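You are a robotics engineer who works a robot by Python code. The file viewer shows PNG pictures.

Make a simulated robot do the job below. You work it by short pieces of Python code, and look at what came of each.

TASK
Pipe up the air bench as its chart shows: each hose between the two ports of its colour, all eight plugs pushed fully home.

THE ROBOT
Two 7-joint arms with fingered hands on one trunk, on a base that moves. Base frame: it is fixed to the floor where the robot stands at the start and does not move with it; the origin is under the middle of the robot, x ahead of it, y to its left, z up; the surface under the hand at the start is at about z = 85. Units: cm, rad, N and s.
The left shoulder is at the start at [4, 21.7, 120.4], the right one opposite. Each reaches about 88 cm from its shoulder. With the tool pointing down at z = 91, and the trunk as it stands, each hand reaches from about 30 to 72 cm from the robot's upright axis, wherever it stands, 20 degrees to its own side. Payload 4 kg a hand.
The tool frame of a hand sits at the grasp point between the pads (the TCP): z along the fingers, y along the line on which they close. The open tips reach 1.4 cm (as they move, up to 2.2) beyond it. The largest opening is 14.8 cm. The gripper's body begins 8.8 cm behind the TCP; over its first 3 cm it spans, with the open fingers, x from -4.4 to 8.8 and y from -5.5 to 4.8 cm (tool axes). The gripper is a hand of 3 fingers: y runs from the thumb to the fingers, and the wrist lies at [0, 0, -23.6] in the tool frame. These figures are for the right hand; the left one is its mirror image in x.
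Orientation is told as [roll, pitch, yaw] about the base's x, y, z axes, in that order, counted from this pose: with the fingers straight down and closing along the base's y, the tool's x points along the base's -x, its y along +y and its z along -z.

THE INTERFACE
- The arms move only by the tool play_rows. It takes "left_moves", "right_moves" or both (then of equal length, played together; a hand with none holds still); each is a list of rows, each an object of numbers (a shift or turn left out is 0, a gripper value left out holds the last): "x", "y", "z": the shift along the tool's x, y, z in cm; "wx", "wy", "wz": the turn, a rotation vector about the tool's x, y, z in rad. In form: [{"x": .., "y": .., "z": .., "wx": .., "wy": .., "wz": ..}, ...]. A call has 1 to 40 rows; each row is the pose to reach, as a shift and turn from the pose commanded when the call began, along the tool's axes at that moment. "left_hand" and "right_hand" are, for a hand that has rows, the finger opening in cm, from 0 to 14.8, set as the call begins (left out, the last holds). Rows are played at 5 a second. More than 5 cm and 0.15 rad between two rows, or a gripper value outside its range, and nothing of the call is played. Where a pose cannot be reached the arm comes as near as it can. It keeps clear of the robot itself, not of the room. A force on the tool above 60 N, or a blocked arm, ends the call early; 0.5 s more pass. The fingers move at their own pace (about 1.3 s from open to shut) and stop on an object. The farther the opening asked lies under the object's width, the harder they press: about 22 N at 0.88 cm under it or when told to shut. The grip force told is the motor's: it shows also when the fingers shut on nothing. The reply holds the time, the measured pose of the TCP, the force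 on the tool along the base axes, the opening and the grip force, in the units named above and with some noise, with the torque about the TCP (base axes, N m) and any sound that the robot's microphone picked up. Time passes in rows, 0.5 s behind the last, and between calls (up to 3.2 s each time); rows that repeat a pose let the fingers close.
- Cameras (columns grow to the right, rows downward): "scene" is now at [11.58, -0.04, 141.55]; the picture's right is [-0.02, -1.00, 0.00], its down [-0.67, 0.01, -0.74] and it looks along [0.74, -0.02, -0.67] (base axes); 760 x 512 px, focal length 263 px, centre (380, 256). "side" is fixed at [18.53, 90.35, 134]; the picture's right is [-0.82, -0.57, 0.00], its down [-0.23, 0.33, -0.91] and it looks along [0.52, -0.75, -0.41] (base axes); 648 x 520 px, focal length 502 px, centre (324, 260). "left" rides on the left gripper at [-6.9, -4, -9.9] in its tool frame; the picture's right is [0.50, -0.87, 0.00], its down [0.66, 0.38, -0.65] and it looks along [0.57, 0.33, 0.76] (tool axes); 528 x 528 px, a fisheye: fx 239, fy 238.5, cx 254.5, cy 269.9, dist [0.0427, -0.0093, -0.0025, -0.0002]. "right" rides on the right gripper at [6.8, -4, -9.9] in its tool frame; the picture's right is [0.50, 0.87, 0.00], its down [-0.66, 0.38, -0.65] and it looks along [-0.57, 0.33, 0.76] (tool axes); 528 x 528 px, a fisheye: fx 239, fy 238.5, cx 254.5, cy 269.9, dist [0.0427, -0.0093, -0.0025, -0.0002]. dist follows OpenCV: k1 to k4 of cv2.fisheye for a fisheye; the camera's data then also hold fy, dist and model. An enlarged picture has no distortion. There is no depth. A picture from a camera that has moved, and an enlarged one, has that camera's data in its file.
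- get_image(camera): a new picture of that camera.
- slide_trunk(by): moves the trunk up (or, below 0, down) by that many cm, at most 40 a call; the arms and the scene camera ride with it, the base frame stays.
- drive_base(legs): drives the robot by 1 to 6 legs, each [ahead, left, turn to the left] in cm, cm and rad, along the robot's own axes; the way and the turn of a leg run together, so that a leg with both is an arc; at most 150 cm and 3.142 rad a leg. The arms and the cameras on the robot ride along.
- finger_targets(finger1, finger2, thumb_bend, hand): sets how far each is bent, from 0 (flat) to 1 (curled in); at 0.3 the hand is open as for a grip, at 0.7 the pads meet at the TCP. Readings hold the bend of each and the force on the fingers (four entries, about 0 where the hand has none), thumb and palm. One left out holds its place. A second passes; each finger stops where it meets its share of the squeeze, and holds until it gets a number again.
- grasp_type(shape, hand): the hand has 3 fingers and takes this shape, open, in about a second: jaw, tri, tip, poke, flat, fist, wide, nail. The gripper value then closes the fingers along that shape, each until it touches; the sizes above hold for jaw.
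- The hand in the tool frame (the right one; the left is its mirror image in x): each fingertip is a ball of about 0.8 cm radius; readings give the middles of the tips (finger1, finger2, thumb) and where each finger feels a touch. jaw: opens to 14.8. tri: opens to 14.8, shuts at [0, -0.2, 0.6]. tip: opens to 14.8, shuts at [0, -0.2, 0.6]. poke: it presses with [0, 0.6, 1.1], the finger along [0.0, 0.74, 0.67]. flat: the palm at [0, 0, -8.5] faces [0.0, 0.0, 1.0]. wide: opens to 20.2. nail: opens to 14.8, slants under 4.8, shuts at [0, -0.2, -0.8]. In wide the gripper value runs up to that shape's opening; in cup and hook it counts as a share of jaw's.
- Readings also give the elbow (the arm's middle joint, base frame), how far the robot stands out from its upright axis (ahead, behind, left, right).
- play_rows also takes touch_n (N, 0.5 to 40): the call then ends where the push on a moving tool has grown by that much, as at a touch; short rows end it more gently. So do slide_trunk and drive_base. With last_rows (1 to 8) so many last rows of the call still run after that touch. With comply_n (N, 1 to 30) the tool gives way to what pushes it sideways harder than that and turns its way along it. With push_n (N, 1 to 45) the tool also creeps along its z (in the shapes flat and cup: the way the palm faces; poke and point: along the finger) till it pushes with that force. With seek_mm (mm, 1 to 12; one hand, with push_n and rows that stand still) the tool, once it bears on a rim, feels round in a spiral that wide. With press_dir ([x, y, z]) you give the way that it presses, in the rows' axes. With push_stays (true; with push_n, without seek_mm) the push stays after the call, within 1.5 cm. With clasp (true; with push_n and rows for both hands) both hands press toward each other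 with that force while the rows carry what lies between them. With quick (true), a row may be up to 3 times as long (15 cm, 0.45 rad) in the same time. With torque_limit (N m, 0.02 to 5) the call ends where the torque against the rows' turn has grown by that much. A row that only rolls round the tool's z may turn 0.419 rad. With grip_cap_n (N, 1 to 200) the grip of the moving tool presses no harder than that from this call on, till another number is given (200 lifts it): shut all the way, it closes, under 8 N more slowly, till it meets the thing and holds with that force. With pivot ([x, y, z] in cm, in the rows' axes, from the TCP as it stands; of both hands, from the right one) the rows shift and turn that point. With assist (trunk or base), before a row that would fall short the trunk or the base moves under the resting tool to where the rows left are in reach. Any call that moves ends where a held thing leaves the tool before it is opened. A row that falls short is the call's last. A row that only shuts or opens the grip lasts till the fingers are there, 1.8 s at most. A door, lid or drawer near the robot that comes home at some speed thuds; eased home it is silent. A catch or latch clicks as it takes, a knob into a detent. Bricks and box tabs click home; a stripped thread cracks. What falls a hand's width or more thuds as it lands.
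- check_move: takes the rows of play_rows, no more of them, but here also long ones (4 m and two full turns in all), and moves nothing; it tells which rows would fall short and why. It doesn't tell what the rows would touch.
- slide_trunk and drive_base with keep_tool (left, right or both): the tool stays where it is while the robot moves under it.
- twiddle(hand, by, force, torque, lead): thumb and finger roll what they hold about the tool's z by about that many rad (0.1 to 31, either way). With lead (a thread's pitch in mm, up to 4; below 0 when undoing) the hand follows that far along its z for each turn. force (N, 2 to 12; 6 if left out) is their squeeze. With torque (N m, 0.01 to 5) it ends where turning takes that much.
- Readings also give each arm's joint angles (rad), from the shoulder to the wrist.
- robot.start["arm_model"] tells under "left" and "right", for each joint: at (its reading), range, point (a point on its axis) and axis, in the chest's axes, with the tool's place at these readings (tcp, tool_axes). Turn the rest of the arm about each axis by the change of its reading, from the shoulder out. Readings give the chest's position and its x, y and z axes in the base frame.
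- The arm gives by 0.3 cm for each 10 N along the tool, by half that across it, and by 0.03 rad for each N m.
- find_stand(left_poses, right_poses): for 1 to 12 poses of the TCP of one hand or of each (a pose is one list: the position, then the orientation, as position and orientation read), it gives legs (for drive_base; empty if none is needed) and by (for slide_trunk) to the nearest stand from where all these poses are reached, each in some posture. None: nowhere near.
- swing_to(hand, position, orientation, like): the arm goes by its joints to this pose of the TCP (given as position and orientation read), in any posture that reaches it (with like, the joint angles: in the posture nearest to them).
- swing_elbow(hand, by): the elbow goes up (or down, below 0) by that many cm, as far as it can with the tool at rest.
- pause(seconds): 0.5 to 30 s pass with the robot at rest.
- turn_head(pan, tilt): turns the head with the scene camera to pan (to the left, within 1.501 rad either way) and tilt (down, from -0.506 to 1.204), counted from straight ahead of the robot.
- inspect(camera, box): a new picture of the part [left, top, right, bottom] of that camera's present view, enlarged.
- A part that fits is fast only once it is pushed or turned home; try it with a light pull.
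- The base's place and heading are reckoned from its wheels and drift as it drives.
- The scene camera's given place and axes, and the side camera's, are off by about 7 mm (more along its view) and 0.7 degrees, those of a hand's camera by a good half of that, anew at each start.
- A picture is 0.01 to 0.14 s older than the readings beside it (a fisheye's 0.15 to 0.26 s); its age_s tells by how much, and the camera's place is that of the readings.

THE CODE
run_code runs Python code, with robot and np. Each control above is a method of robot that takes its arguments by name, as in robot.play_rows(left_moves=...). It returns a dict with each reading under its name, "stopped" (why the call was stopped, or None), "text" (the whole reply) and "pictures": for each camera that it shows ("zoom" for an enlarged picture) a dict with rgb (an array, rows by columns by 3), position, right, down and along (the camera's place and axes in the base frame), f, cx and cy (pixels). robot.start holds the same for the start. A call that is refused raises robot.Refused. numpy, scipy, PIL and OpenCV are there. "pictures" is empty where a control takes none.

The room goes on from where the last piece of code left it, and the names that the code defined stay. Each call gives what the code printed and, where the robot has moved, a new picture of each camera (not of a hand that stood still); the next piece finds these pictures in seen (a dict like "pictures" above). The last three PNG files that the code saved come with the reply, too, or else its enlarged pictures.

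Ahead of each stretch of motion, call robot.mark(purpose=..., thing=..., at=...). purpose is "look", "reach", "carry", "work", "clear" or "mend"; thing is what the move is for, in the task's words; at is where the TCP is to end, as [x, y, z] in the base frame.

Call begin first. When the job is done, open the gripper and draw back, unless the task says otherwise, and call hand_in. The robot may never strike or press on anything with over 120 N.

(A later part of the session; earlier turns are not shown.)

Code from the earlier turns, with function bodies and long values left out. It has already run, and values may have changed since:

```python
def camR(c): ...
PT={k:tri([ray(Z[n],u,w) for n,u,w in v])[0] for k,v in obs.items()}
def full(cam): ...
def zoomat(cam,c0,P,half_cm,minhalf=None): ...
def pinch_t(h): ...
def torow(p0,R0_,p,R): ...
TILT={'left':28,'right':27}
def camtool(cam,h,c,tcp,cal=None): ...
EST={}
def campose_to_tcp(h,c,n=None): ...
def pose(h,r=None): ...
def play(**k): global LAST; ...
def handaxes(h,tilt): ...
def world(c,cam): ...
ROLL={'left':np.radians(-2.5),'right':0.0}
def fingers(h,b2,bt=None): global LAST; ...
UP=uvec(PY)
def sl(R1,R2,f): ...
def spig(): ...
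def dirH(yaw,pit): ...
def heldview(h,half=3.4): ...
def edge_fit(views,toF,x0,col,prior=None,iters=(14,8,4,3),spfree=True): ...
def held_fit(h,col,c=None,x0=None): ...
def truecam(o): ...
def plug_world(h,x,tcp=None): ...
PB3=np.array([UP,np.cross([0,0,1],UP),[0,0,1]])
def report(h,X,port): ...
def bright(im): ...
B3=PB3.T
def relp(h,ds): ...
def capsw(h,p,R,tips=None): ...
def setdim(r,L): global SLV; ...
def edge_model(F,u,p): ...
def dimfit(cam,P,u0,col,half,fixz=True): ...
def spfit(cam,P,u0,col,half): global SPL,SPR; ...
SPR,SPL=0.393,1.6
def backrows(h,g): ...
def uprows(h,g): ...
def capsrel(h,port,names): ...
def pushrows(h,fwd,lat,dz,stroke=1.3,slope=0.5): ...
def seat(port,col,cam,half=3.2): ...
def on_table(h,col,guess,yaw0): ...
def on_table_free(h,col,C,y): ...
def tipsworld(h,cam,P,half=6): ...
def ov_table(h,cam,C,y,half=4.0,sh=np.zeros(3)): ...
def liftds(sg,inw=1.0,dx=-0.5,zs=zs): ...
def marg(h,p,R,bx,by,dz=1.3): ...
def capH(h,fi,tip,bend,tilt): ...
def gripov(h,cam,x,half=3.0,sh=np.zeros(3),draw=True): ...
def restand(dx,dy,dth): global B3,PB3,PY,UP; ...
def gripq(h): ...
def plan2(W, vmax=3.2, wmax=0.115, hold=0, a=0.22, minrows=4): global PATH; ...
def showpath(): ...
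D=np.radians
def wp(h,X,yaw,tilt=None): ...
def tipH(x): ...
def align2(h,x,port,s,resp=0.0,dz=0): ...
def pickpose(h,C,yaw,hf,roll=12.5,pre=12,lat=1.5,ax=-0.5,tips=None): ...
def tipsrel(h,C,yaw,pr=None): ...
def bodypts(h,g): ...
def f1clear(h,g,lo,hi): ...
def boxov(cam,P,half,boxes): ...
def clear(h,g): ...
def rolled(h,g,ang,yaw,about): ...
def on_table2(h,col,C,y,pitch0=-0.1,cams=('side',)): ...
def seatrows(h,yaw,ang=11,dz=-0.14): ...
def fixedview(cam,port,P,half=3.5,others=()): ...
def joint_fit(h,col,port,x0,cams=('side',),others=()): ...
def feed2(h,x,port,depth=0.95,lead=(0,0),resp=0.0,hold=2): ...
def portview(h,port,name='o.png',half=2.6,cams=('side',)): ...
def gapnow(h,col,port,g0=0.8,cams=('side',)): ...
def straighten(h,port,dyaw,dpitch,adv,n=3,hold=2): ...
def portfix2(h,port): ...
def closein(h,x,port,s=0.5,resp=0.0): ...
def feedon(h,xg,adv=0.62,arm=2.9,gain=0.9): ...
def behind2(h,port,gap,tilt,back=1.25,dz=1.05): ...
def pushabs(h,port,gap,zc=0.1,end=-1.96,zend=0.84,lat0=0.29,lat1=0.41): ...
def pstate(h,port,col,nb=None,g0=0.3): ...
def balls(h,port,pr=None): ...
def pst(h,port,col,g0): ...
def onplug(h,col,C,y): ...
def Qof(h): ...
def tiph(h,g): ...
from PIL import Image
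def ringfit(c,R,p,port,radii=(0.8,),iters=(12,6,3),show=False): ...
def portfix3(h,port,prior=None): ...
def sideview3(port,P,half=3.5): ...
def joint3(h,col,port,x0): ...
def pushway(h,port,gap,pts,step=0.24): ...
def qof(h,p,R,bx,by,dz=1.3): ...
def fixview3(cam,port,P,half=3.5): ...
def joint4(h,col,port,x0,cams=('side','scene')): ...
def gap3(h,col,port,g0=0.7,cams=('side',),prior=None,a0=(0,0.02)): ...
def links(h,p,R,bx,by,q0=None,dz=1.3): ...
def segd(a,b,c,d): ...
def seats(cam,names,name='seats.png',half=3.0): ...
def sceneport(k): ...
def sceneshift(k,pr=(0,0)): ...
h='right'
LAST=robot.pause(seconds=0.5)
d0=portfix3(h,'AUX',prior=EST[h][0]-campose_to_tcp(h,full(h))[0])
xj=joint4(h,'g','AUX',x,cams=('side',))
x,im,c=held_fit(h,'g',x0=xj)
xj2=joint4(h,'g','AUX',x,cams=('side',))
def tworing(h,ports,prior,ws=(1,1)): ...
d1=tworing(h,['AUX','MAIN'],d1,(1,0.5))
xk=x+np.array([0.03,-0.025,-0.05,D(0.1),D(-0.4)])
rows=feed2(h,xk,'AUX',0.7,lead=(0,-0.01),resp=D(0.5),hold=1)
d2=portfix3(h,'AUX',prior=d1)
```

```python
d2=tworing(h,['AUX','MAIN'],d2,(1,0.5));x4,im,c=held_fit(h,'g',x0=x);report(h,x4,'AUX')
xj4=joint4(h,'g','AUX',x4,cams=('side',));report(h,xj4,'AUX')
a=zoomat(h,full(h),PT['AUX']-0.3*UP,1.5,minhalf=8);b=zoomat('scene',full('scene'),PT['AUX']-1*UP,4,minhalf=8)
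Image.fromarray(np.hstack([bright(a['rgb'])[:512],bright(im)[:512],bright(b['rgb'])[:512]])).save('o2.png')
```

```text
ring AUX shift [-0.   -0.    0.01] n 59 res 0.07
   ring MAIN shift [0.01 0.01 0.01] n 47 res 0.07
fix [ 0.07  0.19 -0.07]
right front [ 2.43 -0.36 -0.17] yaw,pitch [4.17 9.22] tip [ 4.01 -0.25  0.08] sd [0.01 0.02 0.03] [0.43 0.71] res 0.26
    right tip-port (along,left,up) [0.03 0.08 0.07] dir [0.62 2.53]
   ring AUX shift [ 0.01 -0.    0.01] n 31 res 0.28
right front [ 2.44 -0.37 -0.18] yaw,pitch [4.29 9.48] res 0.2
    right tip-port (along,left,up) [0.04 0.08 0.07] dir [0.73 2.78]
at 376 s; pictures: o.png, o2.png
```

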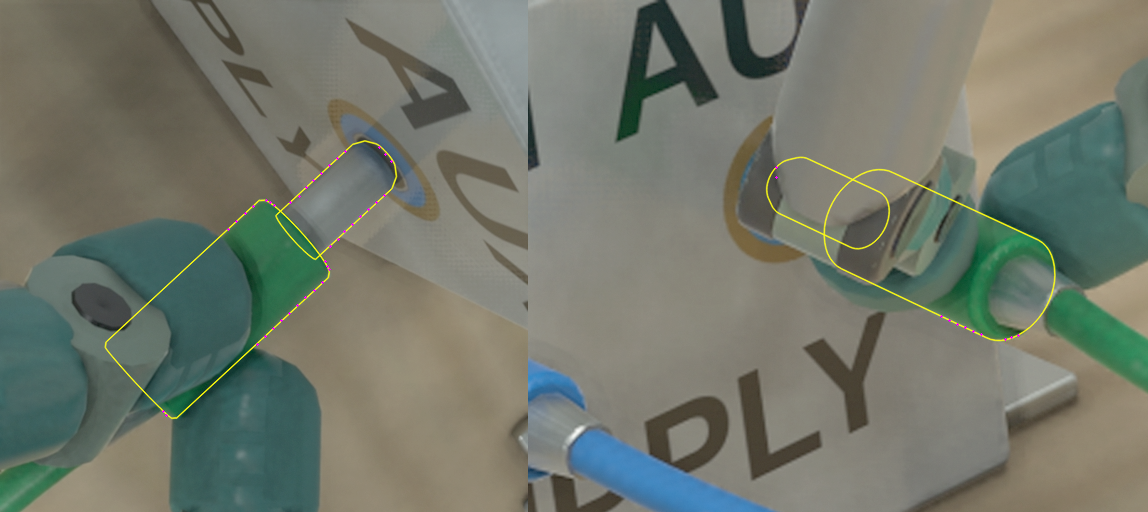

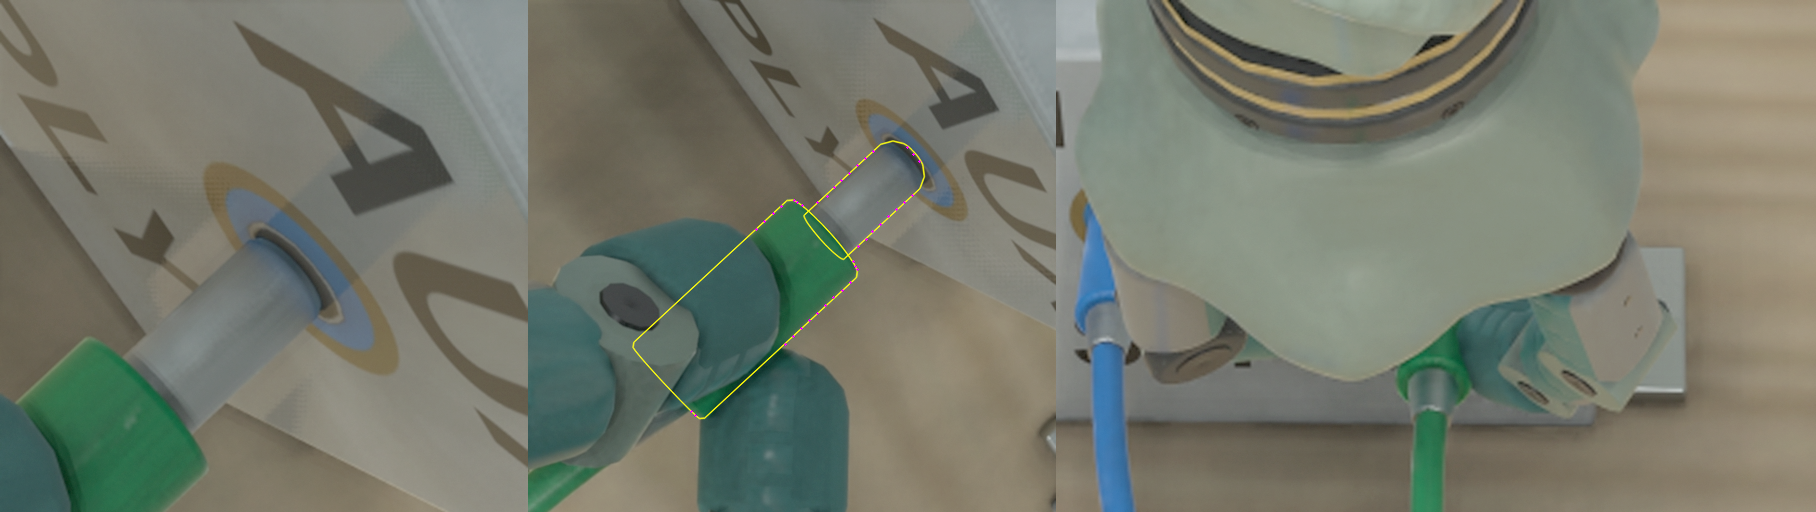

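```python
def feed3(h,x,port,ss,lead=(0,0),resp=0.0):
    p,R=pose(h);T,u=plug_world(h,x);e=PB3@(T-PT[port]);R2=align2(h,x,PT[port],0,resp)[1];rows=[]
    for s,f in ss:
        Rf=sl(R,R2,f);Tt=PT[port]+B3@[s,e[1]*(1-f)+lead[0]*f,e[2]*(1-f)+lead[1]*f];rows.append(torow(p,R,Tt-Rf@R.T@(T-p),Rf))
    return rows
rows=feed3(h,xj4,'AUX',[(-0.1,0.5),(-0.1,1),(0,1),(0.14,1),(0.3,1),(0.46,1),(0.6,1),(0.72,1),(0.72,1)],lead=(-0.01,-0.02),resp=D(1.0))
play(right_moves=rows,touch_n=4.5)
d3=tworing(h,['AUX','MAIN'],d2,(1,0.5));x5,im,c=held_fit(h,'g',x0=xj4);e=report(h,x5,'AUX');gripq(h)
xg=gap3(h,'g','AUX',float(np.clip(SPL-e[0],0.5,1.6)),cams=('side',),prior=d3)
```

```text
t 378.2 stopped: stopped in row 7 (right hand): the force on the tool changed by as much as was asked; the commanded pose now lies on the row's line, as far along as the tool got
left tcp [ 76.    56.8  114.16] pinch [ 75.68  56.56 113.13] F [0.0, -0.5, -0.7]  T [0.02, 0.0, 0.0] q [ 2.17  0.59 -2.02  1.9  -2.28  1.7  -0.81] elb [48.82, 74.12, 138.54]
    bend [0.01, 0.63, 0.63] ff [0.0, 0.0, 0.1, 0.0, 0.0, 0.0] tips [[-9.8, 5.64, -1.38], [1.83, 1.16, 0.56], [0.0, -2.0, 0.64]] grip 0.1
right tcp [86.39 36.19 91.76] pinch [85.86 36.26 90.8 ] F [-1.7, -0.2, 0.0]  T [0.0, 0.05, 0.0] q [ 1.63 -0.01 -2.03  1.09 -2.14  1.22 -1.04] elb [58.96, 15.87, 122.51]
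    bend [0.0, 0.63, 0.72] ff [0.0, 8.1, 0.0, 0.0, 8.1, 0.0] tips [[9.69, 5.58, -1.38], [-1.38, 1.11, 0.96], [-0.05, -0.42, 0.3]] grip 7.8
  > right_touch: [-, [-1.11, 0.64, 0.99], [-0.49, -0.43, 1.23]]
  > right joints allow a turn about the tool's z of: [4.363, -1.92]
  > stopped in row 7 (right hand): the force on the tool changed by as much as was asked; the commanded pose now lies on the row's line, as far along as the tool got
   ring AUX shift [0.1  0.11 0.  ] n 59 res 0.13
   ring MAIN shift [0.08 0.1  0.01] n 47 res 0.06
fix [0.06 0.08 0.02]
right front [ 2.31 -0.3  -0.14] yaw,pitch [ 6.94 13.12] tip [ 3.86 -0.11  0.22] sd [0.01 0.02 0.03] [0.71 1.2 ] res 0.44
    right tip-port (along,left,up) [0.01 0.16 0.1 ] dir [2.3  5.03]
right tips apart 2.13 tipsH [[0.44, -1.65, -0.15], [0.37, 0.33, 0.64]] chord 1.26 touchH [[0.46, -1.11, -0.16], [0.6, 0.13, -0.34]] rel [[0.02, 0.54, -0.02], [0.23, -0.2, -0.98]]
   ring AUX shift [0.01 0.   0.  ] n 57 res 0.13
   ring AUX shift [ 0.03 -0.05 -0.03] n 33 res 0.63
AUX gap 1.62 yaw,pitch [-3.42 -0.56] res 1.0
at 378 s; pictures: scene, side, o.png
```

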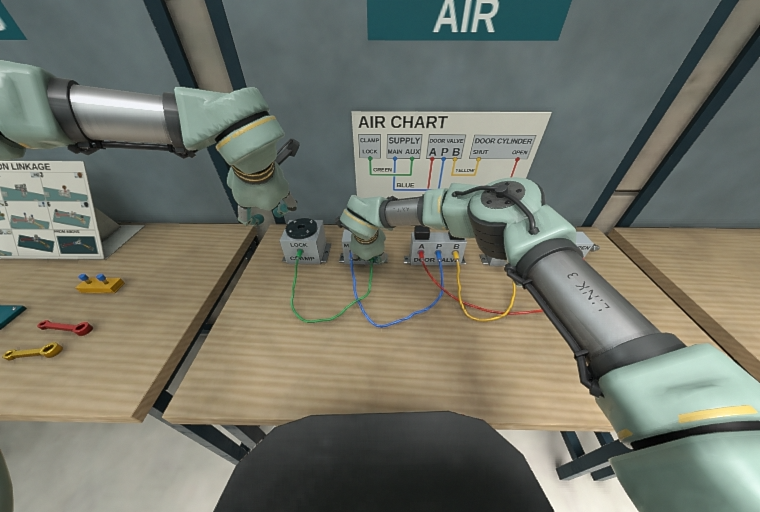

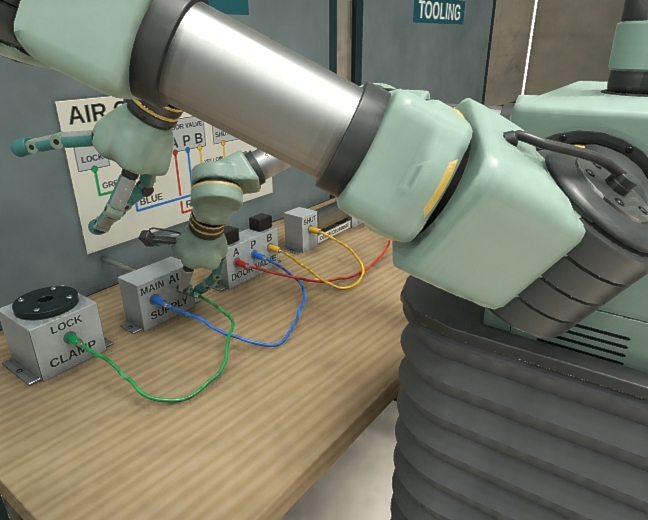

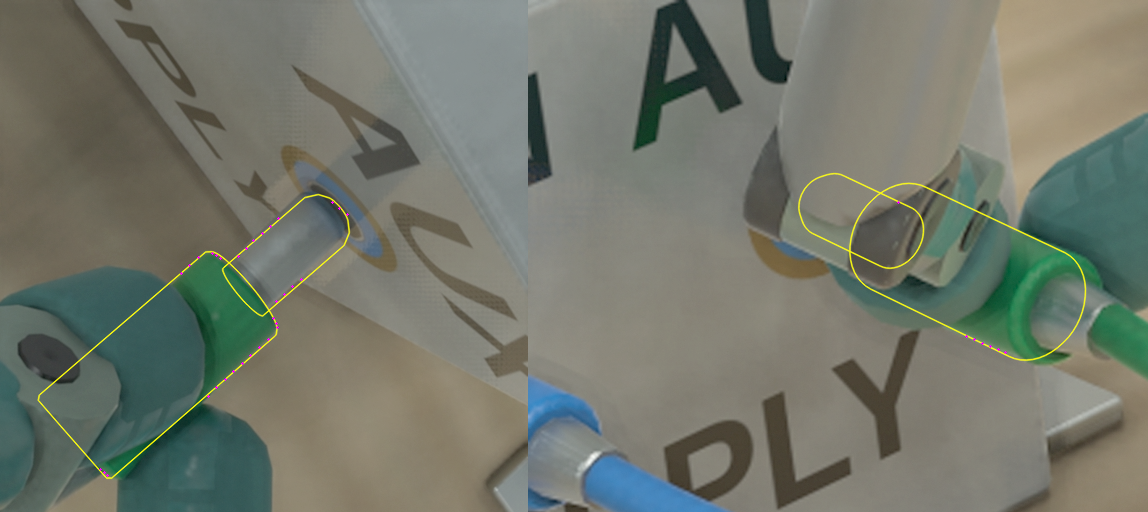

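```python
robot.mark(purpose='mend',thing='green plug at SUPPLY AUX',at=[round(float(v),1) for v in pose(h)[0]-UP*0.45])
play(right_moves=relp(h,[[-0.25,0,0],[-0.42,-0.06,-0.03],[-0.45,-0.12,-0.06],[-0.45,-0.12,-0.06],[-0.45,-0.12,-0.06]]))
d3=tworing(h,['AUX','MAIN'],d3,(1,0.5));x6,im,c=held_fit(h,'g',x0=x5);e=report(h,x6,'AUX');gripq(h)
xj6=joint4(h,'g','AUX',x6,cams=('side',));report(h,xj6,'AUX')
a=zoomat(h,full(h),PT['AUX']-0.3*UP,1.5,minhalf=8);b=zoomat('scene',full('scene'),PT['AUX']-1*UP,4,minhalf=8)
Image.fromarray(np.hstack([bright(a['rgb'])[:512],bright(im)[:512],bright(b['rgb'])[:512]])).save('o2.png')
```

```text
t 380.0 stopped: None
left tcp [ 75.8   56.84 114.22] pinch [ 75.48  56.6  113.19] F [0.5, -0.3, 0.3] [-0.1, 0.07, 0.21] T [0.02, 0.0, 0.0] q [ 2.17  0.6  -2.02  1.9  -2.28  1.7  -0.81] elb [48.82, 74.12, 138.54]
    bend [0.01, 0.63, 0.63] ff [0.0, 0.1, 0.1, 0.1, 0.1, 0.0] tips [[-9.8, 5.64, -1.38], [1.83, 1.16, 0.56], [0.0, -2.0, 0.64]] grip 0.1
right tcp [85.87 36.08 91.75] pinch [85.34 36.15 90.79] F [-0.3, 0.5, 0.0] [-0.01, -0.21, -0.07] T [0.0, 0.01, 0.0] q [ 1.64  0.   -2.03  1.13 -2.16  1.22 -1.01] elb [59.52, 14.99, 122.9]
    bend [0.0, 0.63, 0.72] ff [0.0, 7.2, 0.0, 0.0, 7.3, 0.0] tips [[9.69, 5.58, -1.38], [-1.26, 1.22, 0.93], [-0.05, -0.42, 0.3]] grip 6.7
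  > right_touch: [-, [-1.07, 0.79, 1.0], [-0.47, -0.43, 1.17]]
  > right joints allow a turn about the tool's z of: [4.363, -2.094]
   ring AUX shift [-0.06  0.06  0.01] n 72 res 0.07
   ring MAIN shift [-0.05  0.06  0.01] n 47 res 0.11
fix [-0.02  0.07  0.02]
right front [ 2.37 -0.31 -0.25] yaw,pitch [6.46 8.41] tip [ 3.94 -0.13 -0.01] sd [0.01 0.02 0.03] [0.48 0.81] res 0.38
    right tip-port (along,left,up) [-0.44 -0.08 -0.15] dir [2.02 0.36]
right tips apart 2.13 tipsH [[0.55, -1.69, -0.03], [0.37, 0.33, 0.64]] chord 1.37 touchH [[0.55, -1.22, -0.11], [0.58, 0.14, -0.28]] rel [[0.0, 0.47, -0.08], [0.21, -0.19, -0.92]]
   ring AUX shift [ 0.   -0.01  0.01] n 39 res 0.1
right front [ 2.38 -0.32 -0.28] yaw,pitch [6.47 7.86] res 0.44
    right tip-port (along,left,up) [-0.43 -0.1  -0.2 ] dir [ 2.04 -0.19]
at 380 s; pictures: scene, right, side, o.png, o2.png
```

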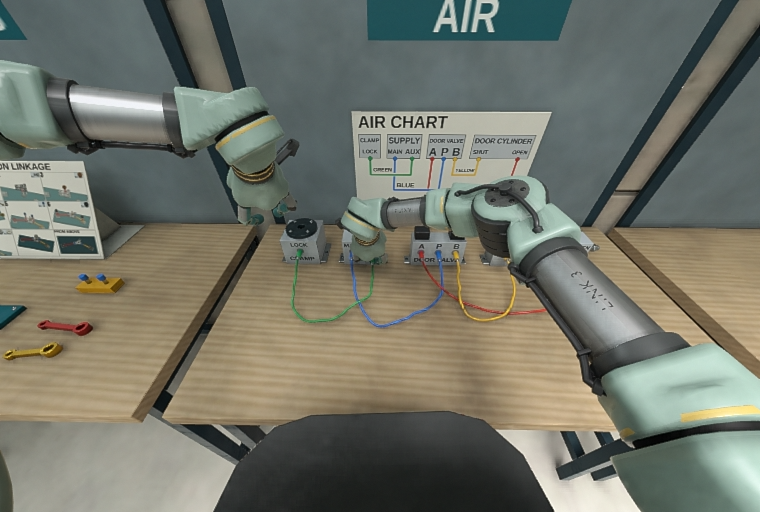

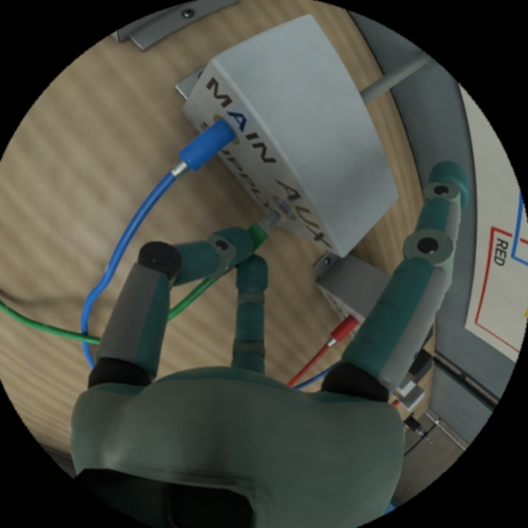

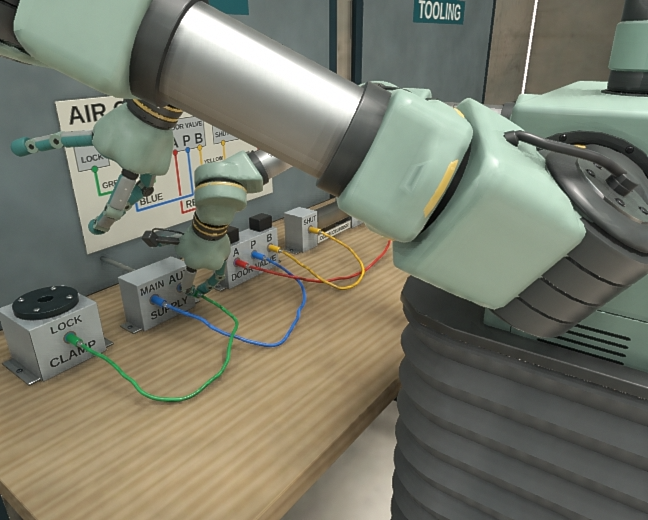

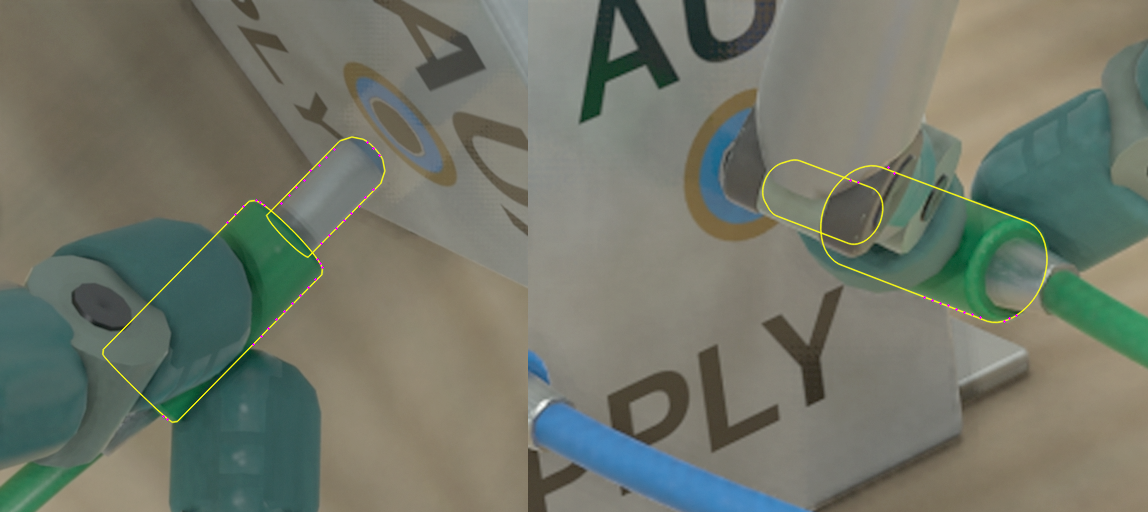

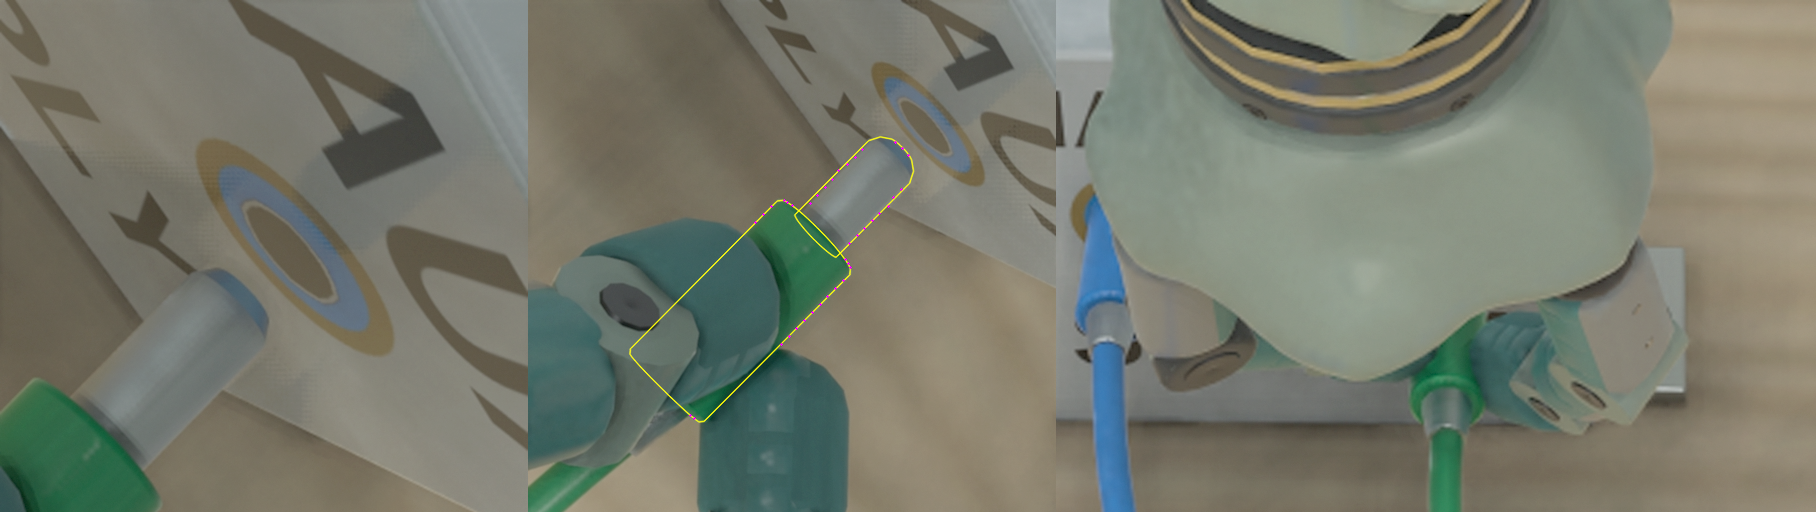

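```python
def sceneview(P,refs=('LOCK','A'),half=3.0):
    c0=full('scene');ds=[]
    for k in refs:
        c=zoomat('scene',c0,PT[k],3.0,minhalf=10);cc=world(c,'scene');ds.append(ringfit(c,camR(cc),cc['position'],k,iters=(12,6,3)))
    w=np.array([1/abs(PT[k][1]-P[1]) for k in refs]);d=w@np.array(ds)/w.sum();print('scene shift',d.round(3))
    c=zoomat('scene',c0,P,half,minhalf=10);cc=world(c,'scene');return c,camR(cc),cc['position']+d
def joint5(h,col,port,x0,free=0.06):
    tp,tR=EST[h];A=handaxes(h,TILT[h]);c=heldview(h);p,R=camtool(h,h,c,None);vs=[(c,tR@R,tp+tR@p)]
    toF=lambda x:(tp+tR@(pinch_t(h)+A@x[:3]),tR@A@dirH(x[3],x[4]));x0=np.array(x0,float)
    vs+=[fixview3('side',port,toF(x0)[0]-UP*0.5),sceneview(toF(x0)[0]-UP*2)]
    x,sd,res,ims=edge_fit(vs,toF,x0,col,lambda x:np.r_[(x[:3]-x0[:3])*3,(x[3:]-x0[3:])*10],iters=(7,5,3,3))
    print(h,'front',x[:3],'yaw,pitch',np.degrees(x[3:]),'res',round(res,2),'sd',sd.round(3))
    Image.fromarray(np.hstack([bright(i)[:512,:620] for i in ims])).save('o.png');return x
xj7=joint5(h,'g','AUX',xj6);report(h,xj7,'AUX');print(SPL,spig())
```

```text
ring AUX shift [ 0.   -0.01  0.01] n 39 res 0.08
   ring LOCK shift [-0.02  0.    0.01] n 44 res 0.11
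   ring A shift [-0.01 -0.    0.01] n 45 res 0.12
scene shift [0.   0.01 0.  ]
right front [ 2.39 -0.34 -0.31] yaw,pitch [6.5  7.55] res 0.62 sd [0.01 0.01 0.01 0.   0.01]
    right tip-port (along,left,up) [-0.43 -0.12 -0.24] dir [ 2.08 -0.49]
1.6 [(0, 0.393), (1.3800000000000001, 0.393), (1.52, 0.323), (1.6, 0.21300000000000002)]
at 380 s; pictures: o.png
```

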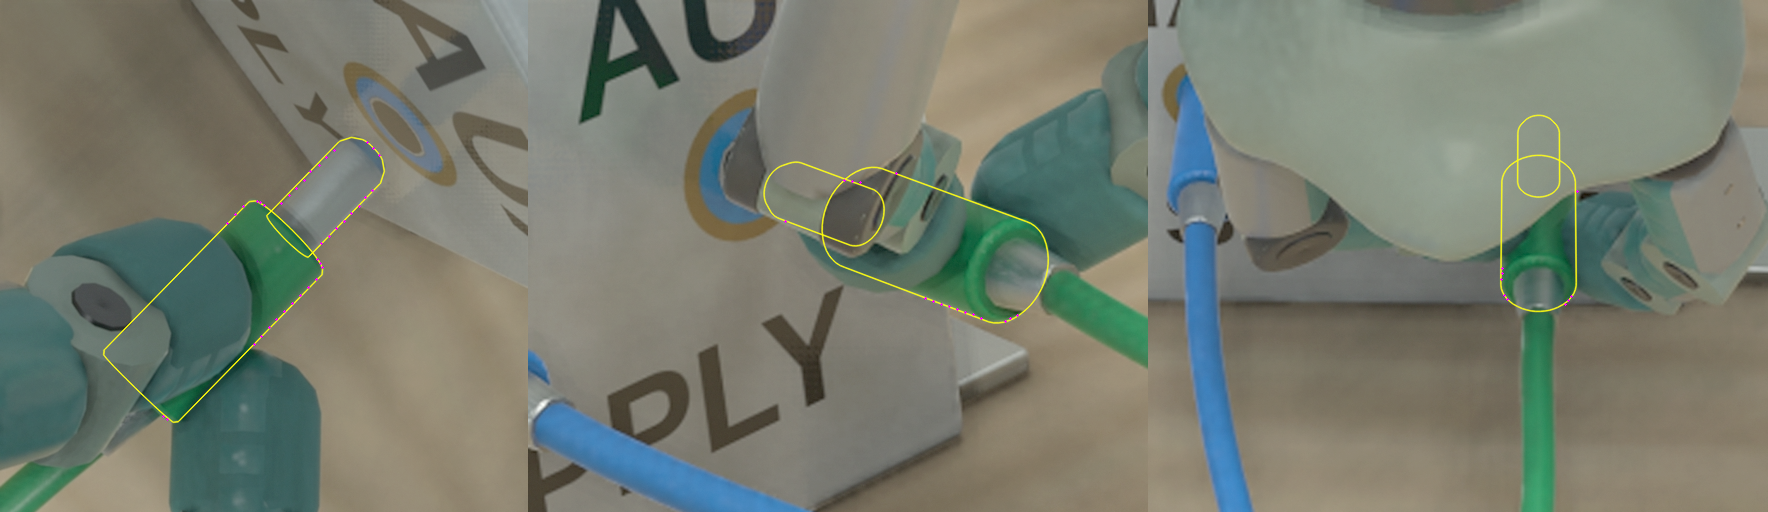

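```python
play(right_moves=relp(h,[[0.1,0.05,0.1],[0.25,0.08,0.15],[0.25,0.08,0.15],[0.25,0.08,0.15]]),touch_n=4)
d3=tworing(h,['AUX','MAIN'],d3,(1,0.5));x6,im,c=held_fit(h,'g',x0=x6);e=report(h,x6,'AUX')
xj7=joint5(h,'g','AUX',x6);report(h,xj7,'AUX')
```

```text
t 381.0 stopped: None
left tcp [ 75.8   56.84 114.22] pinch [ 75.48  56.6  113.19] F [-0.4, 0.6, 0.1] [-0.01, -0.34, -0.14] T [0.0, 0.0, 0.01] q [ 2.17  0.6  -2.02  1.9  -2.28  1.7  -0.81] elb [48.82, 74.12, 138.54]
    bend [0.01, 0.63, 0.63] ff [0.0, 0.0, 0.0, 0.1, 0.1, 0.1] tips [[-9.8, 5.64, -1.38], [1.83, 1.16, 0.56], [0.0, -2.0, 0.64]] grip 0.0
right tcp [85.95 36.22 92.09] pinch [85.42 36.29 91.13] F [0.2, 0.0, 1.2] [-0.29, 0.19, -0.51] T [0.0, -0.01, -0.04] q [ 1.64 -0.01 -2.03  1.12 -2.15  1.22 -1.02] elb [59.11, 15.65, 122.71]
    bend [0.0, 0.63, 0.72] ff [0.0, 7.1, 0.1, 0.0, 7.4, 0.0] tips [[9.69, 5.58, -1.38], [-1.26, 1.22, 0.93], [-0.05, -0.42, 0.3]] grip 6.9
  > right_touch: [-, [-1.06, 0.59, 1.03], [-0.49, -0.37, 1.21]]
  > right joints allow a turn about the tool's z of: [4.363, -1.92]
   ring AUX shift [0.04 0.03 0.01] n 67 res 0.09
   ring MAIN shift [0.03 0.01 0.01] n 47 res 0.06
fix [-0.02  0.05  0.07]
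right front [ 2.37 -0.31 -0.23] yaw,pitch [6.03 8.08] tip [ 3.94 -0.14 -0.01] sd [0.01 0.02 0.03] [0.44 0.73] res 0.34
    right tip-port (along,left,up) [-0.31  0.07  0.06] dir [1.53 0.05]
   ring AUX shift [-0.01  0.01  0.03] n 25 res 0.12
   ring LOCK shift [-0.02  0.01  0.01] n 43 res 0.1
   ring A shift [-0.    0.    0.01] n 45 res 0.13
scene shift [-0.    0.01 -0.  ]
right front [ 2.42 -0.37 -0.36] yaw,pitch [5.8  7.24] res 0.6 sd [0.01 0.01 0.02 0.   0.01]
    right tip-port (along,left,up) [-0.28 -0.01 -0.09] dir [ 1.32 -0.8 ]
at 381 s; pictures: scene, side, o.png
```

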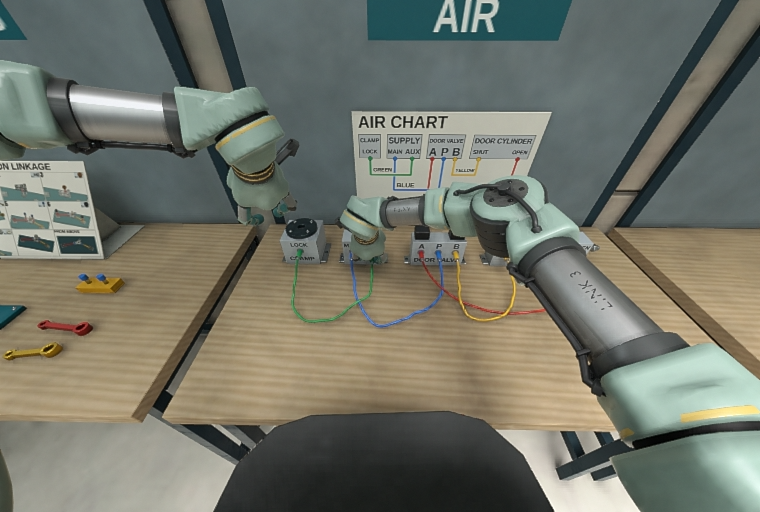

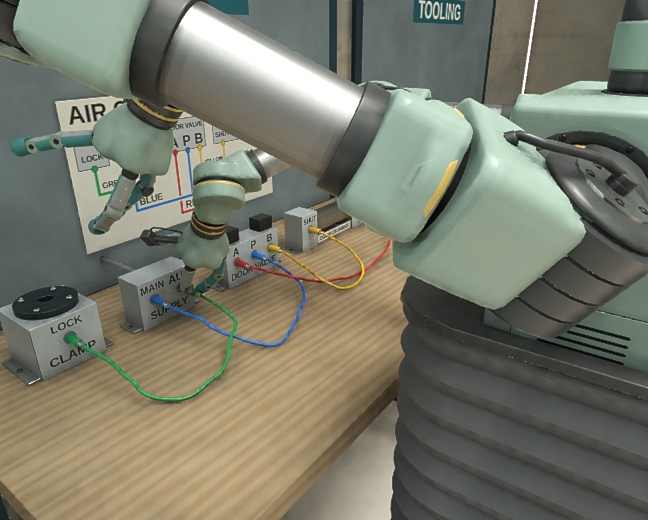

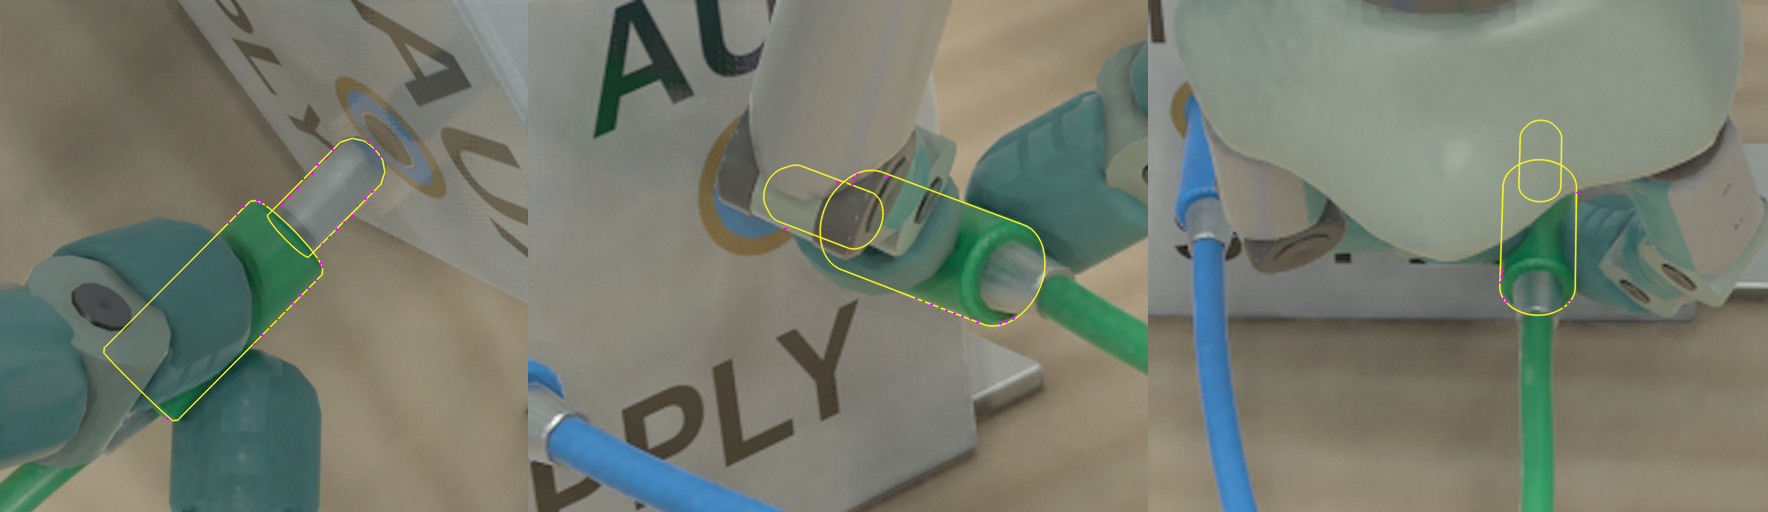

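```python
robot.mark(purpose='work',thing='green plug into SUPPLY AUX',at=[round(float(v),1) for v in pose(h)[0]+UP*1.0])
play(right_moves=relp(h,[[0.1,-0.05,-0.03]]+[[s,-0.06,-0.04] for s in (0.25,0.4,0.55,0.7,0.85,1.0,1.0)]),touch_n=4.5)
d3=tworing(h,['AUX','MAIN'],d3,(1,0.5));x7,im,c=held_fit(h,'g',x0=x6);e=report(h,x7,'AUX');gripq(h)
a=zoomat(h,full(h),PT['AUX']-0.6*UP,1.8,minhalf=8)
Image.fromarray(np.hstack([bright(a['rgb'])[:512],bright(im)[:512]])).save('o2.png')
```

```text
t 382.8 stopped: None
left tcp [ 75.77  56.86 114.23] pinch [ 75.45  56.62 113.2 ] F [0.3, 0.6, -0.3]  T [0.02, 0.03, -0.01] q [ 2.17  0.6  -2.02  1.9  -2.28  1.7  -0.81] elb [48.82, 74.12, 138.54]
    bend [0.01, 0.63, 0.63] ff [0.0, 0.1, 0.0, 0.0, 0.0, 0.0] tips [[-9.8, 5.64, -1.38], [1.83, 1.16, 0.56], [0.0, -2.0, 0.64]] grip 0.1
right tcp [86.66 36.13 91.94] pinch [86.12 36.21 90.98] F [-3.0, 0.7, 1.1]  T [-0.01, 0.05, -0.03] q [ 1.63 -0.02 -2.02  1.06 -2.13  1.21 -1.06] elb [59.05, 15.77, 122.24]
    bend [0.0, 0.64, 0.72] ff [0.1, 7.1, 0.0, 0.0, 7.7, 0.1] tips [[9.69, 5.58, -1.38], [-1.26, 1.22, 0.93], [-0.05, -0.42, 0.3]] grip 7.2
  > right_touch: [-, [-1.14, 0.72, 1.01], [-0.51, -0.4, 1.18]]
  > right joints allow a turn about the tool's z of: [4.363, -1.92]
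   ring AUX shift [-0.03 -0.01  0.  ] n 59 res 0.07
   ring MAIN shift [-0.05 -0.05  0.  ] n 47 res 0.13
fix [-0.04  0.11  0.11]
right front [ 2.38 -0.28 -0.17] yaw,pitch [ 7.24 10.04] tip [ 3.94 -0.08  0.11] sd [0.01 0.02 0.03] [0.6  1.03] res 0.17
    right tip-port (along,left,up) [0.45 0.05 0.1 ] dir [2.76 1.76]
right tips apart 2.13 tipsH [[0.55, -1.69, -0.03], [0.37, 0.33, 0.64]] chord 1.30 touchH [[0.48, -1.19, -0.17], [0.57, 0.1, -0.3]] rel [[-0.07, 0.5, -0.14], [0.2, -0.23, -0.94]]
at 383 s; pictures: scene, right, side, o2.png
```

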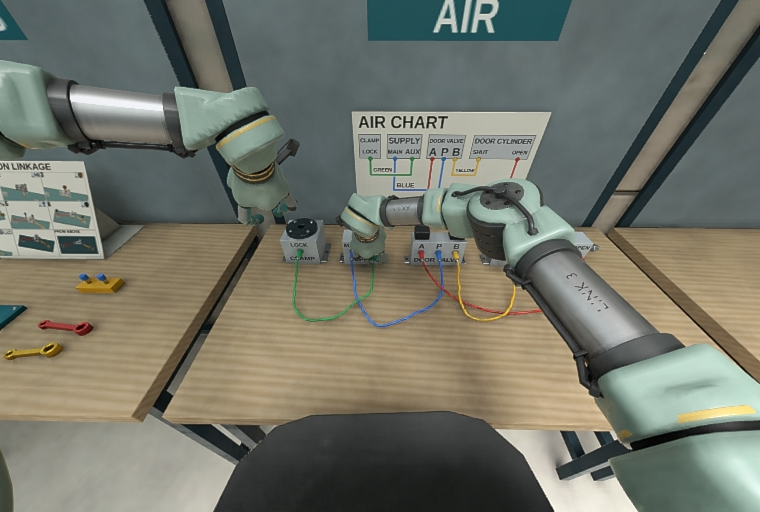

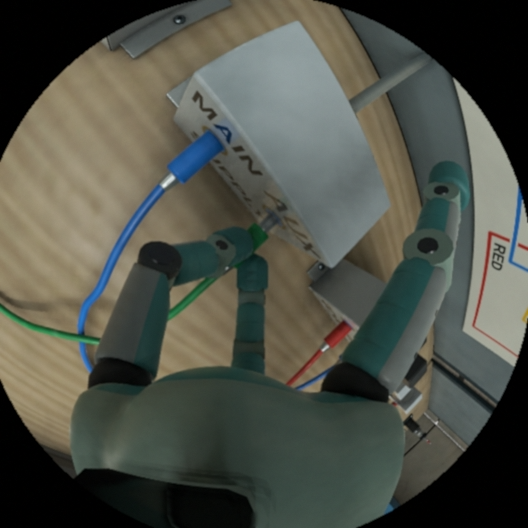

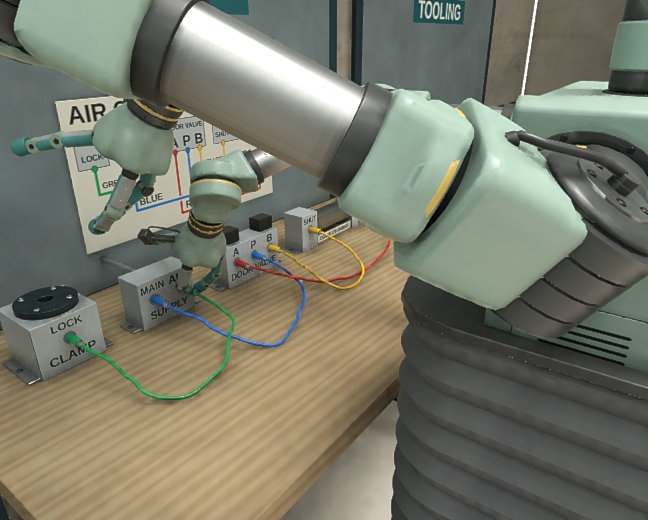

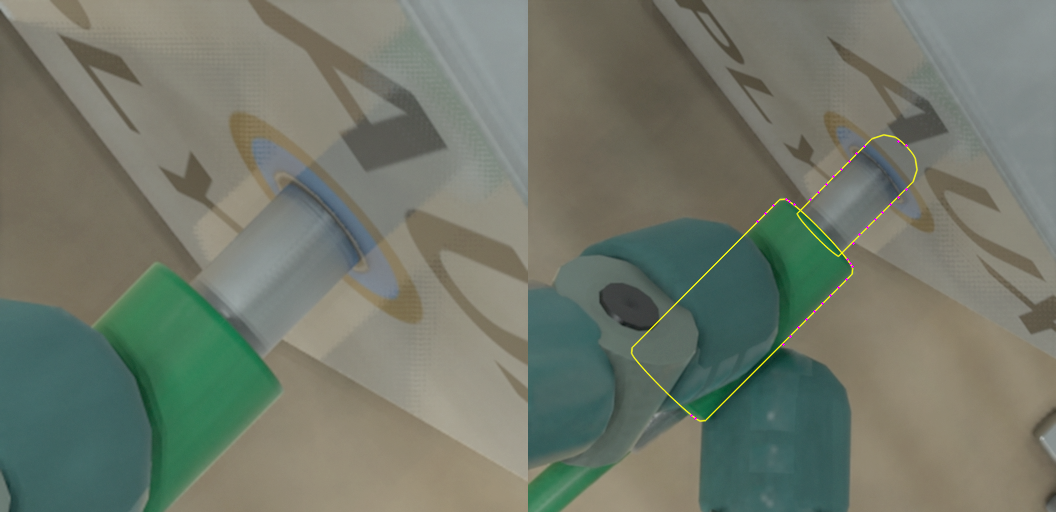

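```python
play(right_moves=feedon(h,np.array([1.15,D(2.5),D(1.2)]),adv=0.66),touch_n=7)
d3=tworing(h,['AUX','MAIN'],d3,(1,0.5));x8,im,c=held_fit(h,'g',x0=x7);e=report(h,x8,'AUX');gripq(h)
xg=gap3(h,'g','AUX',float(np.clip(SPL-e[0],0.5,1.6)),cams=(),prior=d3)
```

```text
t 384.6 stopped: None
left tcp [ 75.75  56.85 114.25] pinch [ 75.43  56.61 113.22] F [0.3, 0.2, 0.2] [0.07, 0.37, -0.07] T [-0.03, -0.02, 0.01] q [ 2.17  0.59 -2.02  1.9  -2.28  1.7  -0.81] elb [48.82, 74.12, 138.54]
    bend [0.01, 0.63, 0.63] ff [0.0, 0.1, 0.0, 0.1, 0.0, 0.1] tips [[-9.8, 5.64, -1.38], [1.83, 1.16, 0.56], [0.0, -2.0, 0.64]] grip 0.1
right tcp [87.52 36.29 91.94] pinch [86.98 36.37 90.98] F [-7.2, 1.3, 0.6] [-6.87, 0.23, -0.2] T [-0.02, 0.14, -0.01] q [ 1.62 -0.03 -2.02  1.   -2.1   1.21 -1.11] elb [59.32, 16.64, 121.86]
    bend [0.0, 0.63, 0.71] ff [0.1, 8.1, 0.0, 0.1, 8.3, 0.0] tips [[9.69, 5.58, -1.38], [-1.44, 1.06, 0.96], [0.01, -0.39, 0.41]] grip 7.9
  > right_touch: [-, [-1.17, 0.62, 0.99], [-0.5, -0.5, 1.1]]
  > right joints allow a turn about the tool's z of: [4.538, -1.92]
   ring AUX shift [0.14 0.03 0.  ] n 59 res 0.13
   ring MAIN shift [0.12 0.02 0.01] n 35 res 0.13
fix [0.03 0.02 0.2 ]
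right front [ 2.22 -0.35 -0.3 ] yaw,pitch [3.08 6.85] tip [ 3.81 -0.26 -0.11] sd [0.01 0.02 0.03] [0.57 0.91] res 0.33
    right tip-port (along,left,up) [1.   0.03 0.05] dir [-1.46 -1.64]
right tips apart 2.12 tipsH [[0.38, -1.64, -0.19], [0.49, 0.33, 0.59]] chord 1.31 touchH [[0.41, -1.12, -0.2], [0.49, 0.19, -0.26]] rel [[0.03, 0.52, -0.01], [0.0, -0.15, -0.85]]
   ring AUX shift [0.01 0.   0.  ] n 58 res 0.09
AUX gap 0.57 yaw,pitch [-1.1  -0.48] res 0.4
at 385 s; pictures: scene, right, side, o.png
```

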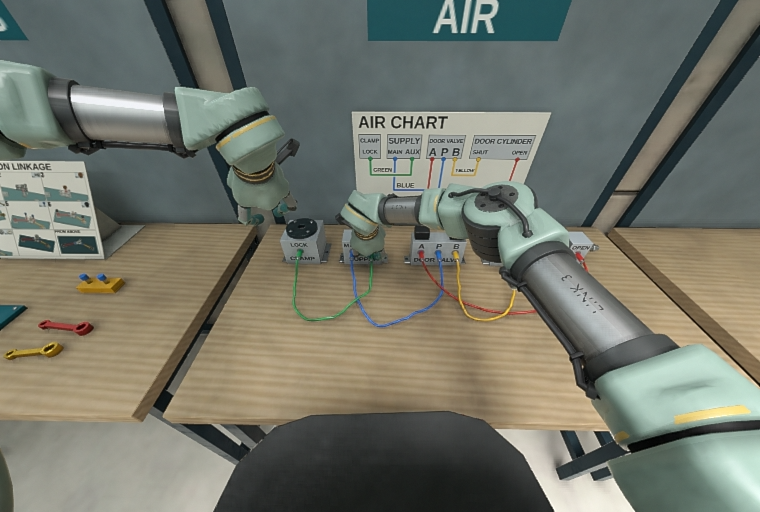

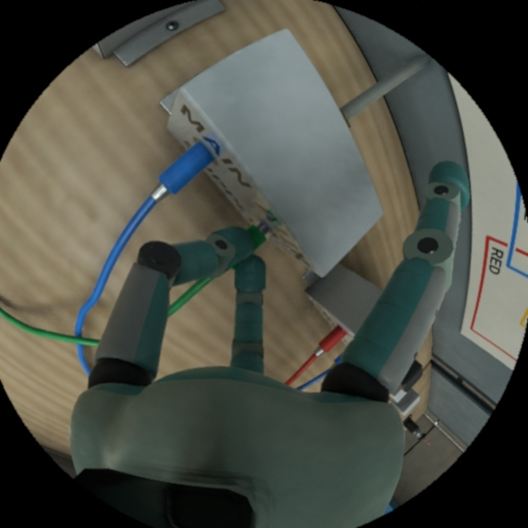

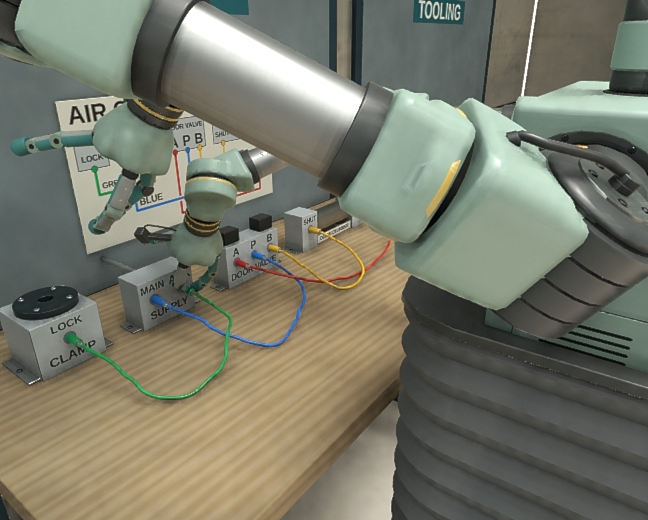

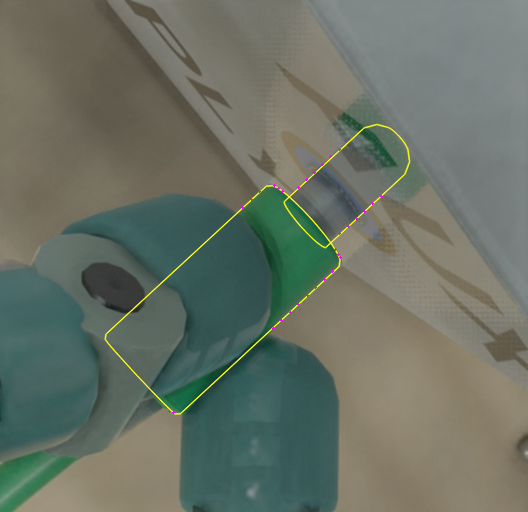

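```python
fingers(h,0.615,0.635)
ROLL['right']=D(2)
d3=tworing(h,['AUX','MAIN'],np.array([0,0.07,0.08]),(1,0.5));xg=gap3(h,'g','AUX',0.6,cams=(),prior=d3)
g=behind2(h,'AUX',xg[0],36,dz=1.15);print((PB3@(g[0]-pose(h)[0])).round(2),[clear(h,(g[0]+B3@d,g[1]))['f1'] for d in ([0,0,0],[0.7,0,-1.12],[2.4,0.2,-0.65])],marg(h,*g,18.55,33.9))
```

```text
t 385.9 stopped: None
left tcp [ 75.83  56.85 114.21] pinch [ 75.51  56.61 113.18] F [-0.5, -0.1, 0.4] [-0.11, -0.1, 0.13] T [0.01, 0.0, -0.02] q [ 2.17  0.6  -2.02  1.9  -2.28  1.7  -0.81] elb [48.82, 74.12, 138.54]
    bend [0.01, 0.63, 0.63] ff [0.0, 0.0, 0.0, 0.1, 0.0, 0.0] tips [[-9.8, 5.64, -1.38], [1.83, 1.16, 0.56], [0.0, -2.0, 0.64]] grip 0.1
right tcp [87.84 36.15 92.03] pinch [87.31 36.23 91.07] F [-0.1, -0.1, -0.7] [-1.37, -0.31, 0.08] T [0.0, 0.02, 0.03] q [ 1.62 -0.03 -2.02  1.   -2.11  1.21 -1.11] elb [59.19, 16.46, 121.96]
    bend [0.0, 0.61, 0.62] ff [0.0, 0.1, 0.0, 0.0, 0.0, 0.0] tips [[9.69, 5.58, -1.38], [-2.08, 1.18, 0.53], [-0.07, -2.1, 0.63]] grip 0.0
   ring AUX shift [-0.05 -0.1   0.12] n 24 res 1.08
   ring MAIN shift [-0.05 -0.01  0.21] n 25 res 1.13
fix [ 0.03  0.1  -0.07]
   ring AUX shift [-0.04 -0.15 -0.19] n 27 res 1.14
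AUX gap 0.73 yaw,pitch [-3.85 -5.24] res 0.74
[-3.09 -0.32  0.21] [(4.4, 'supply'), (3.3, 'supply'), (3.8, 'supply')] 0.43
at 386 s; pictures: scene, right, side, o.png
```

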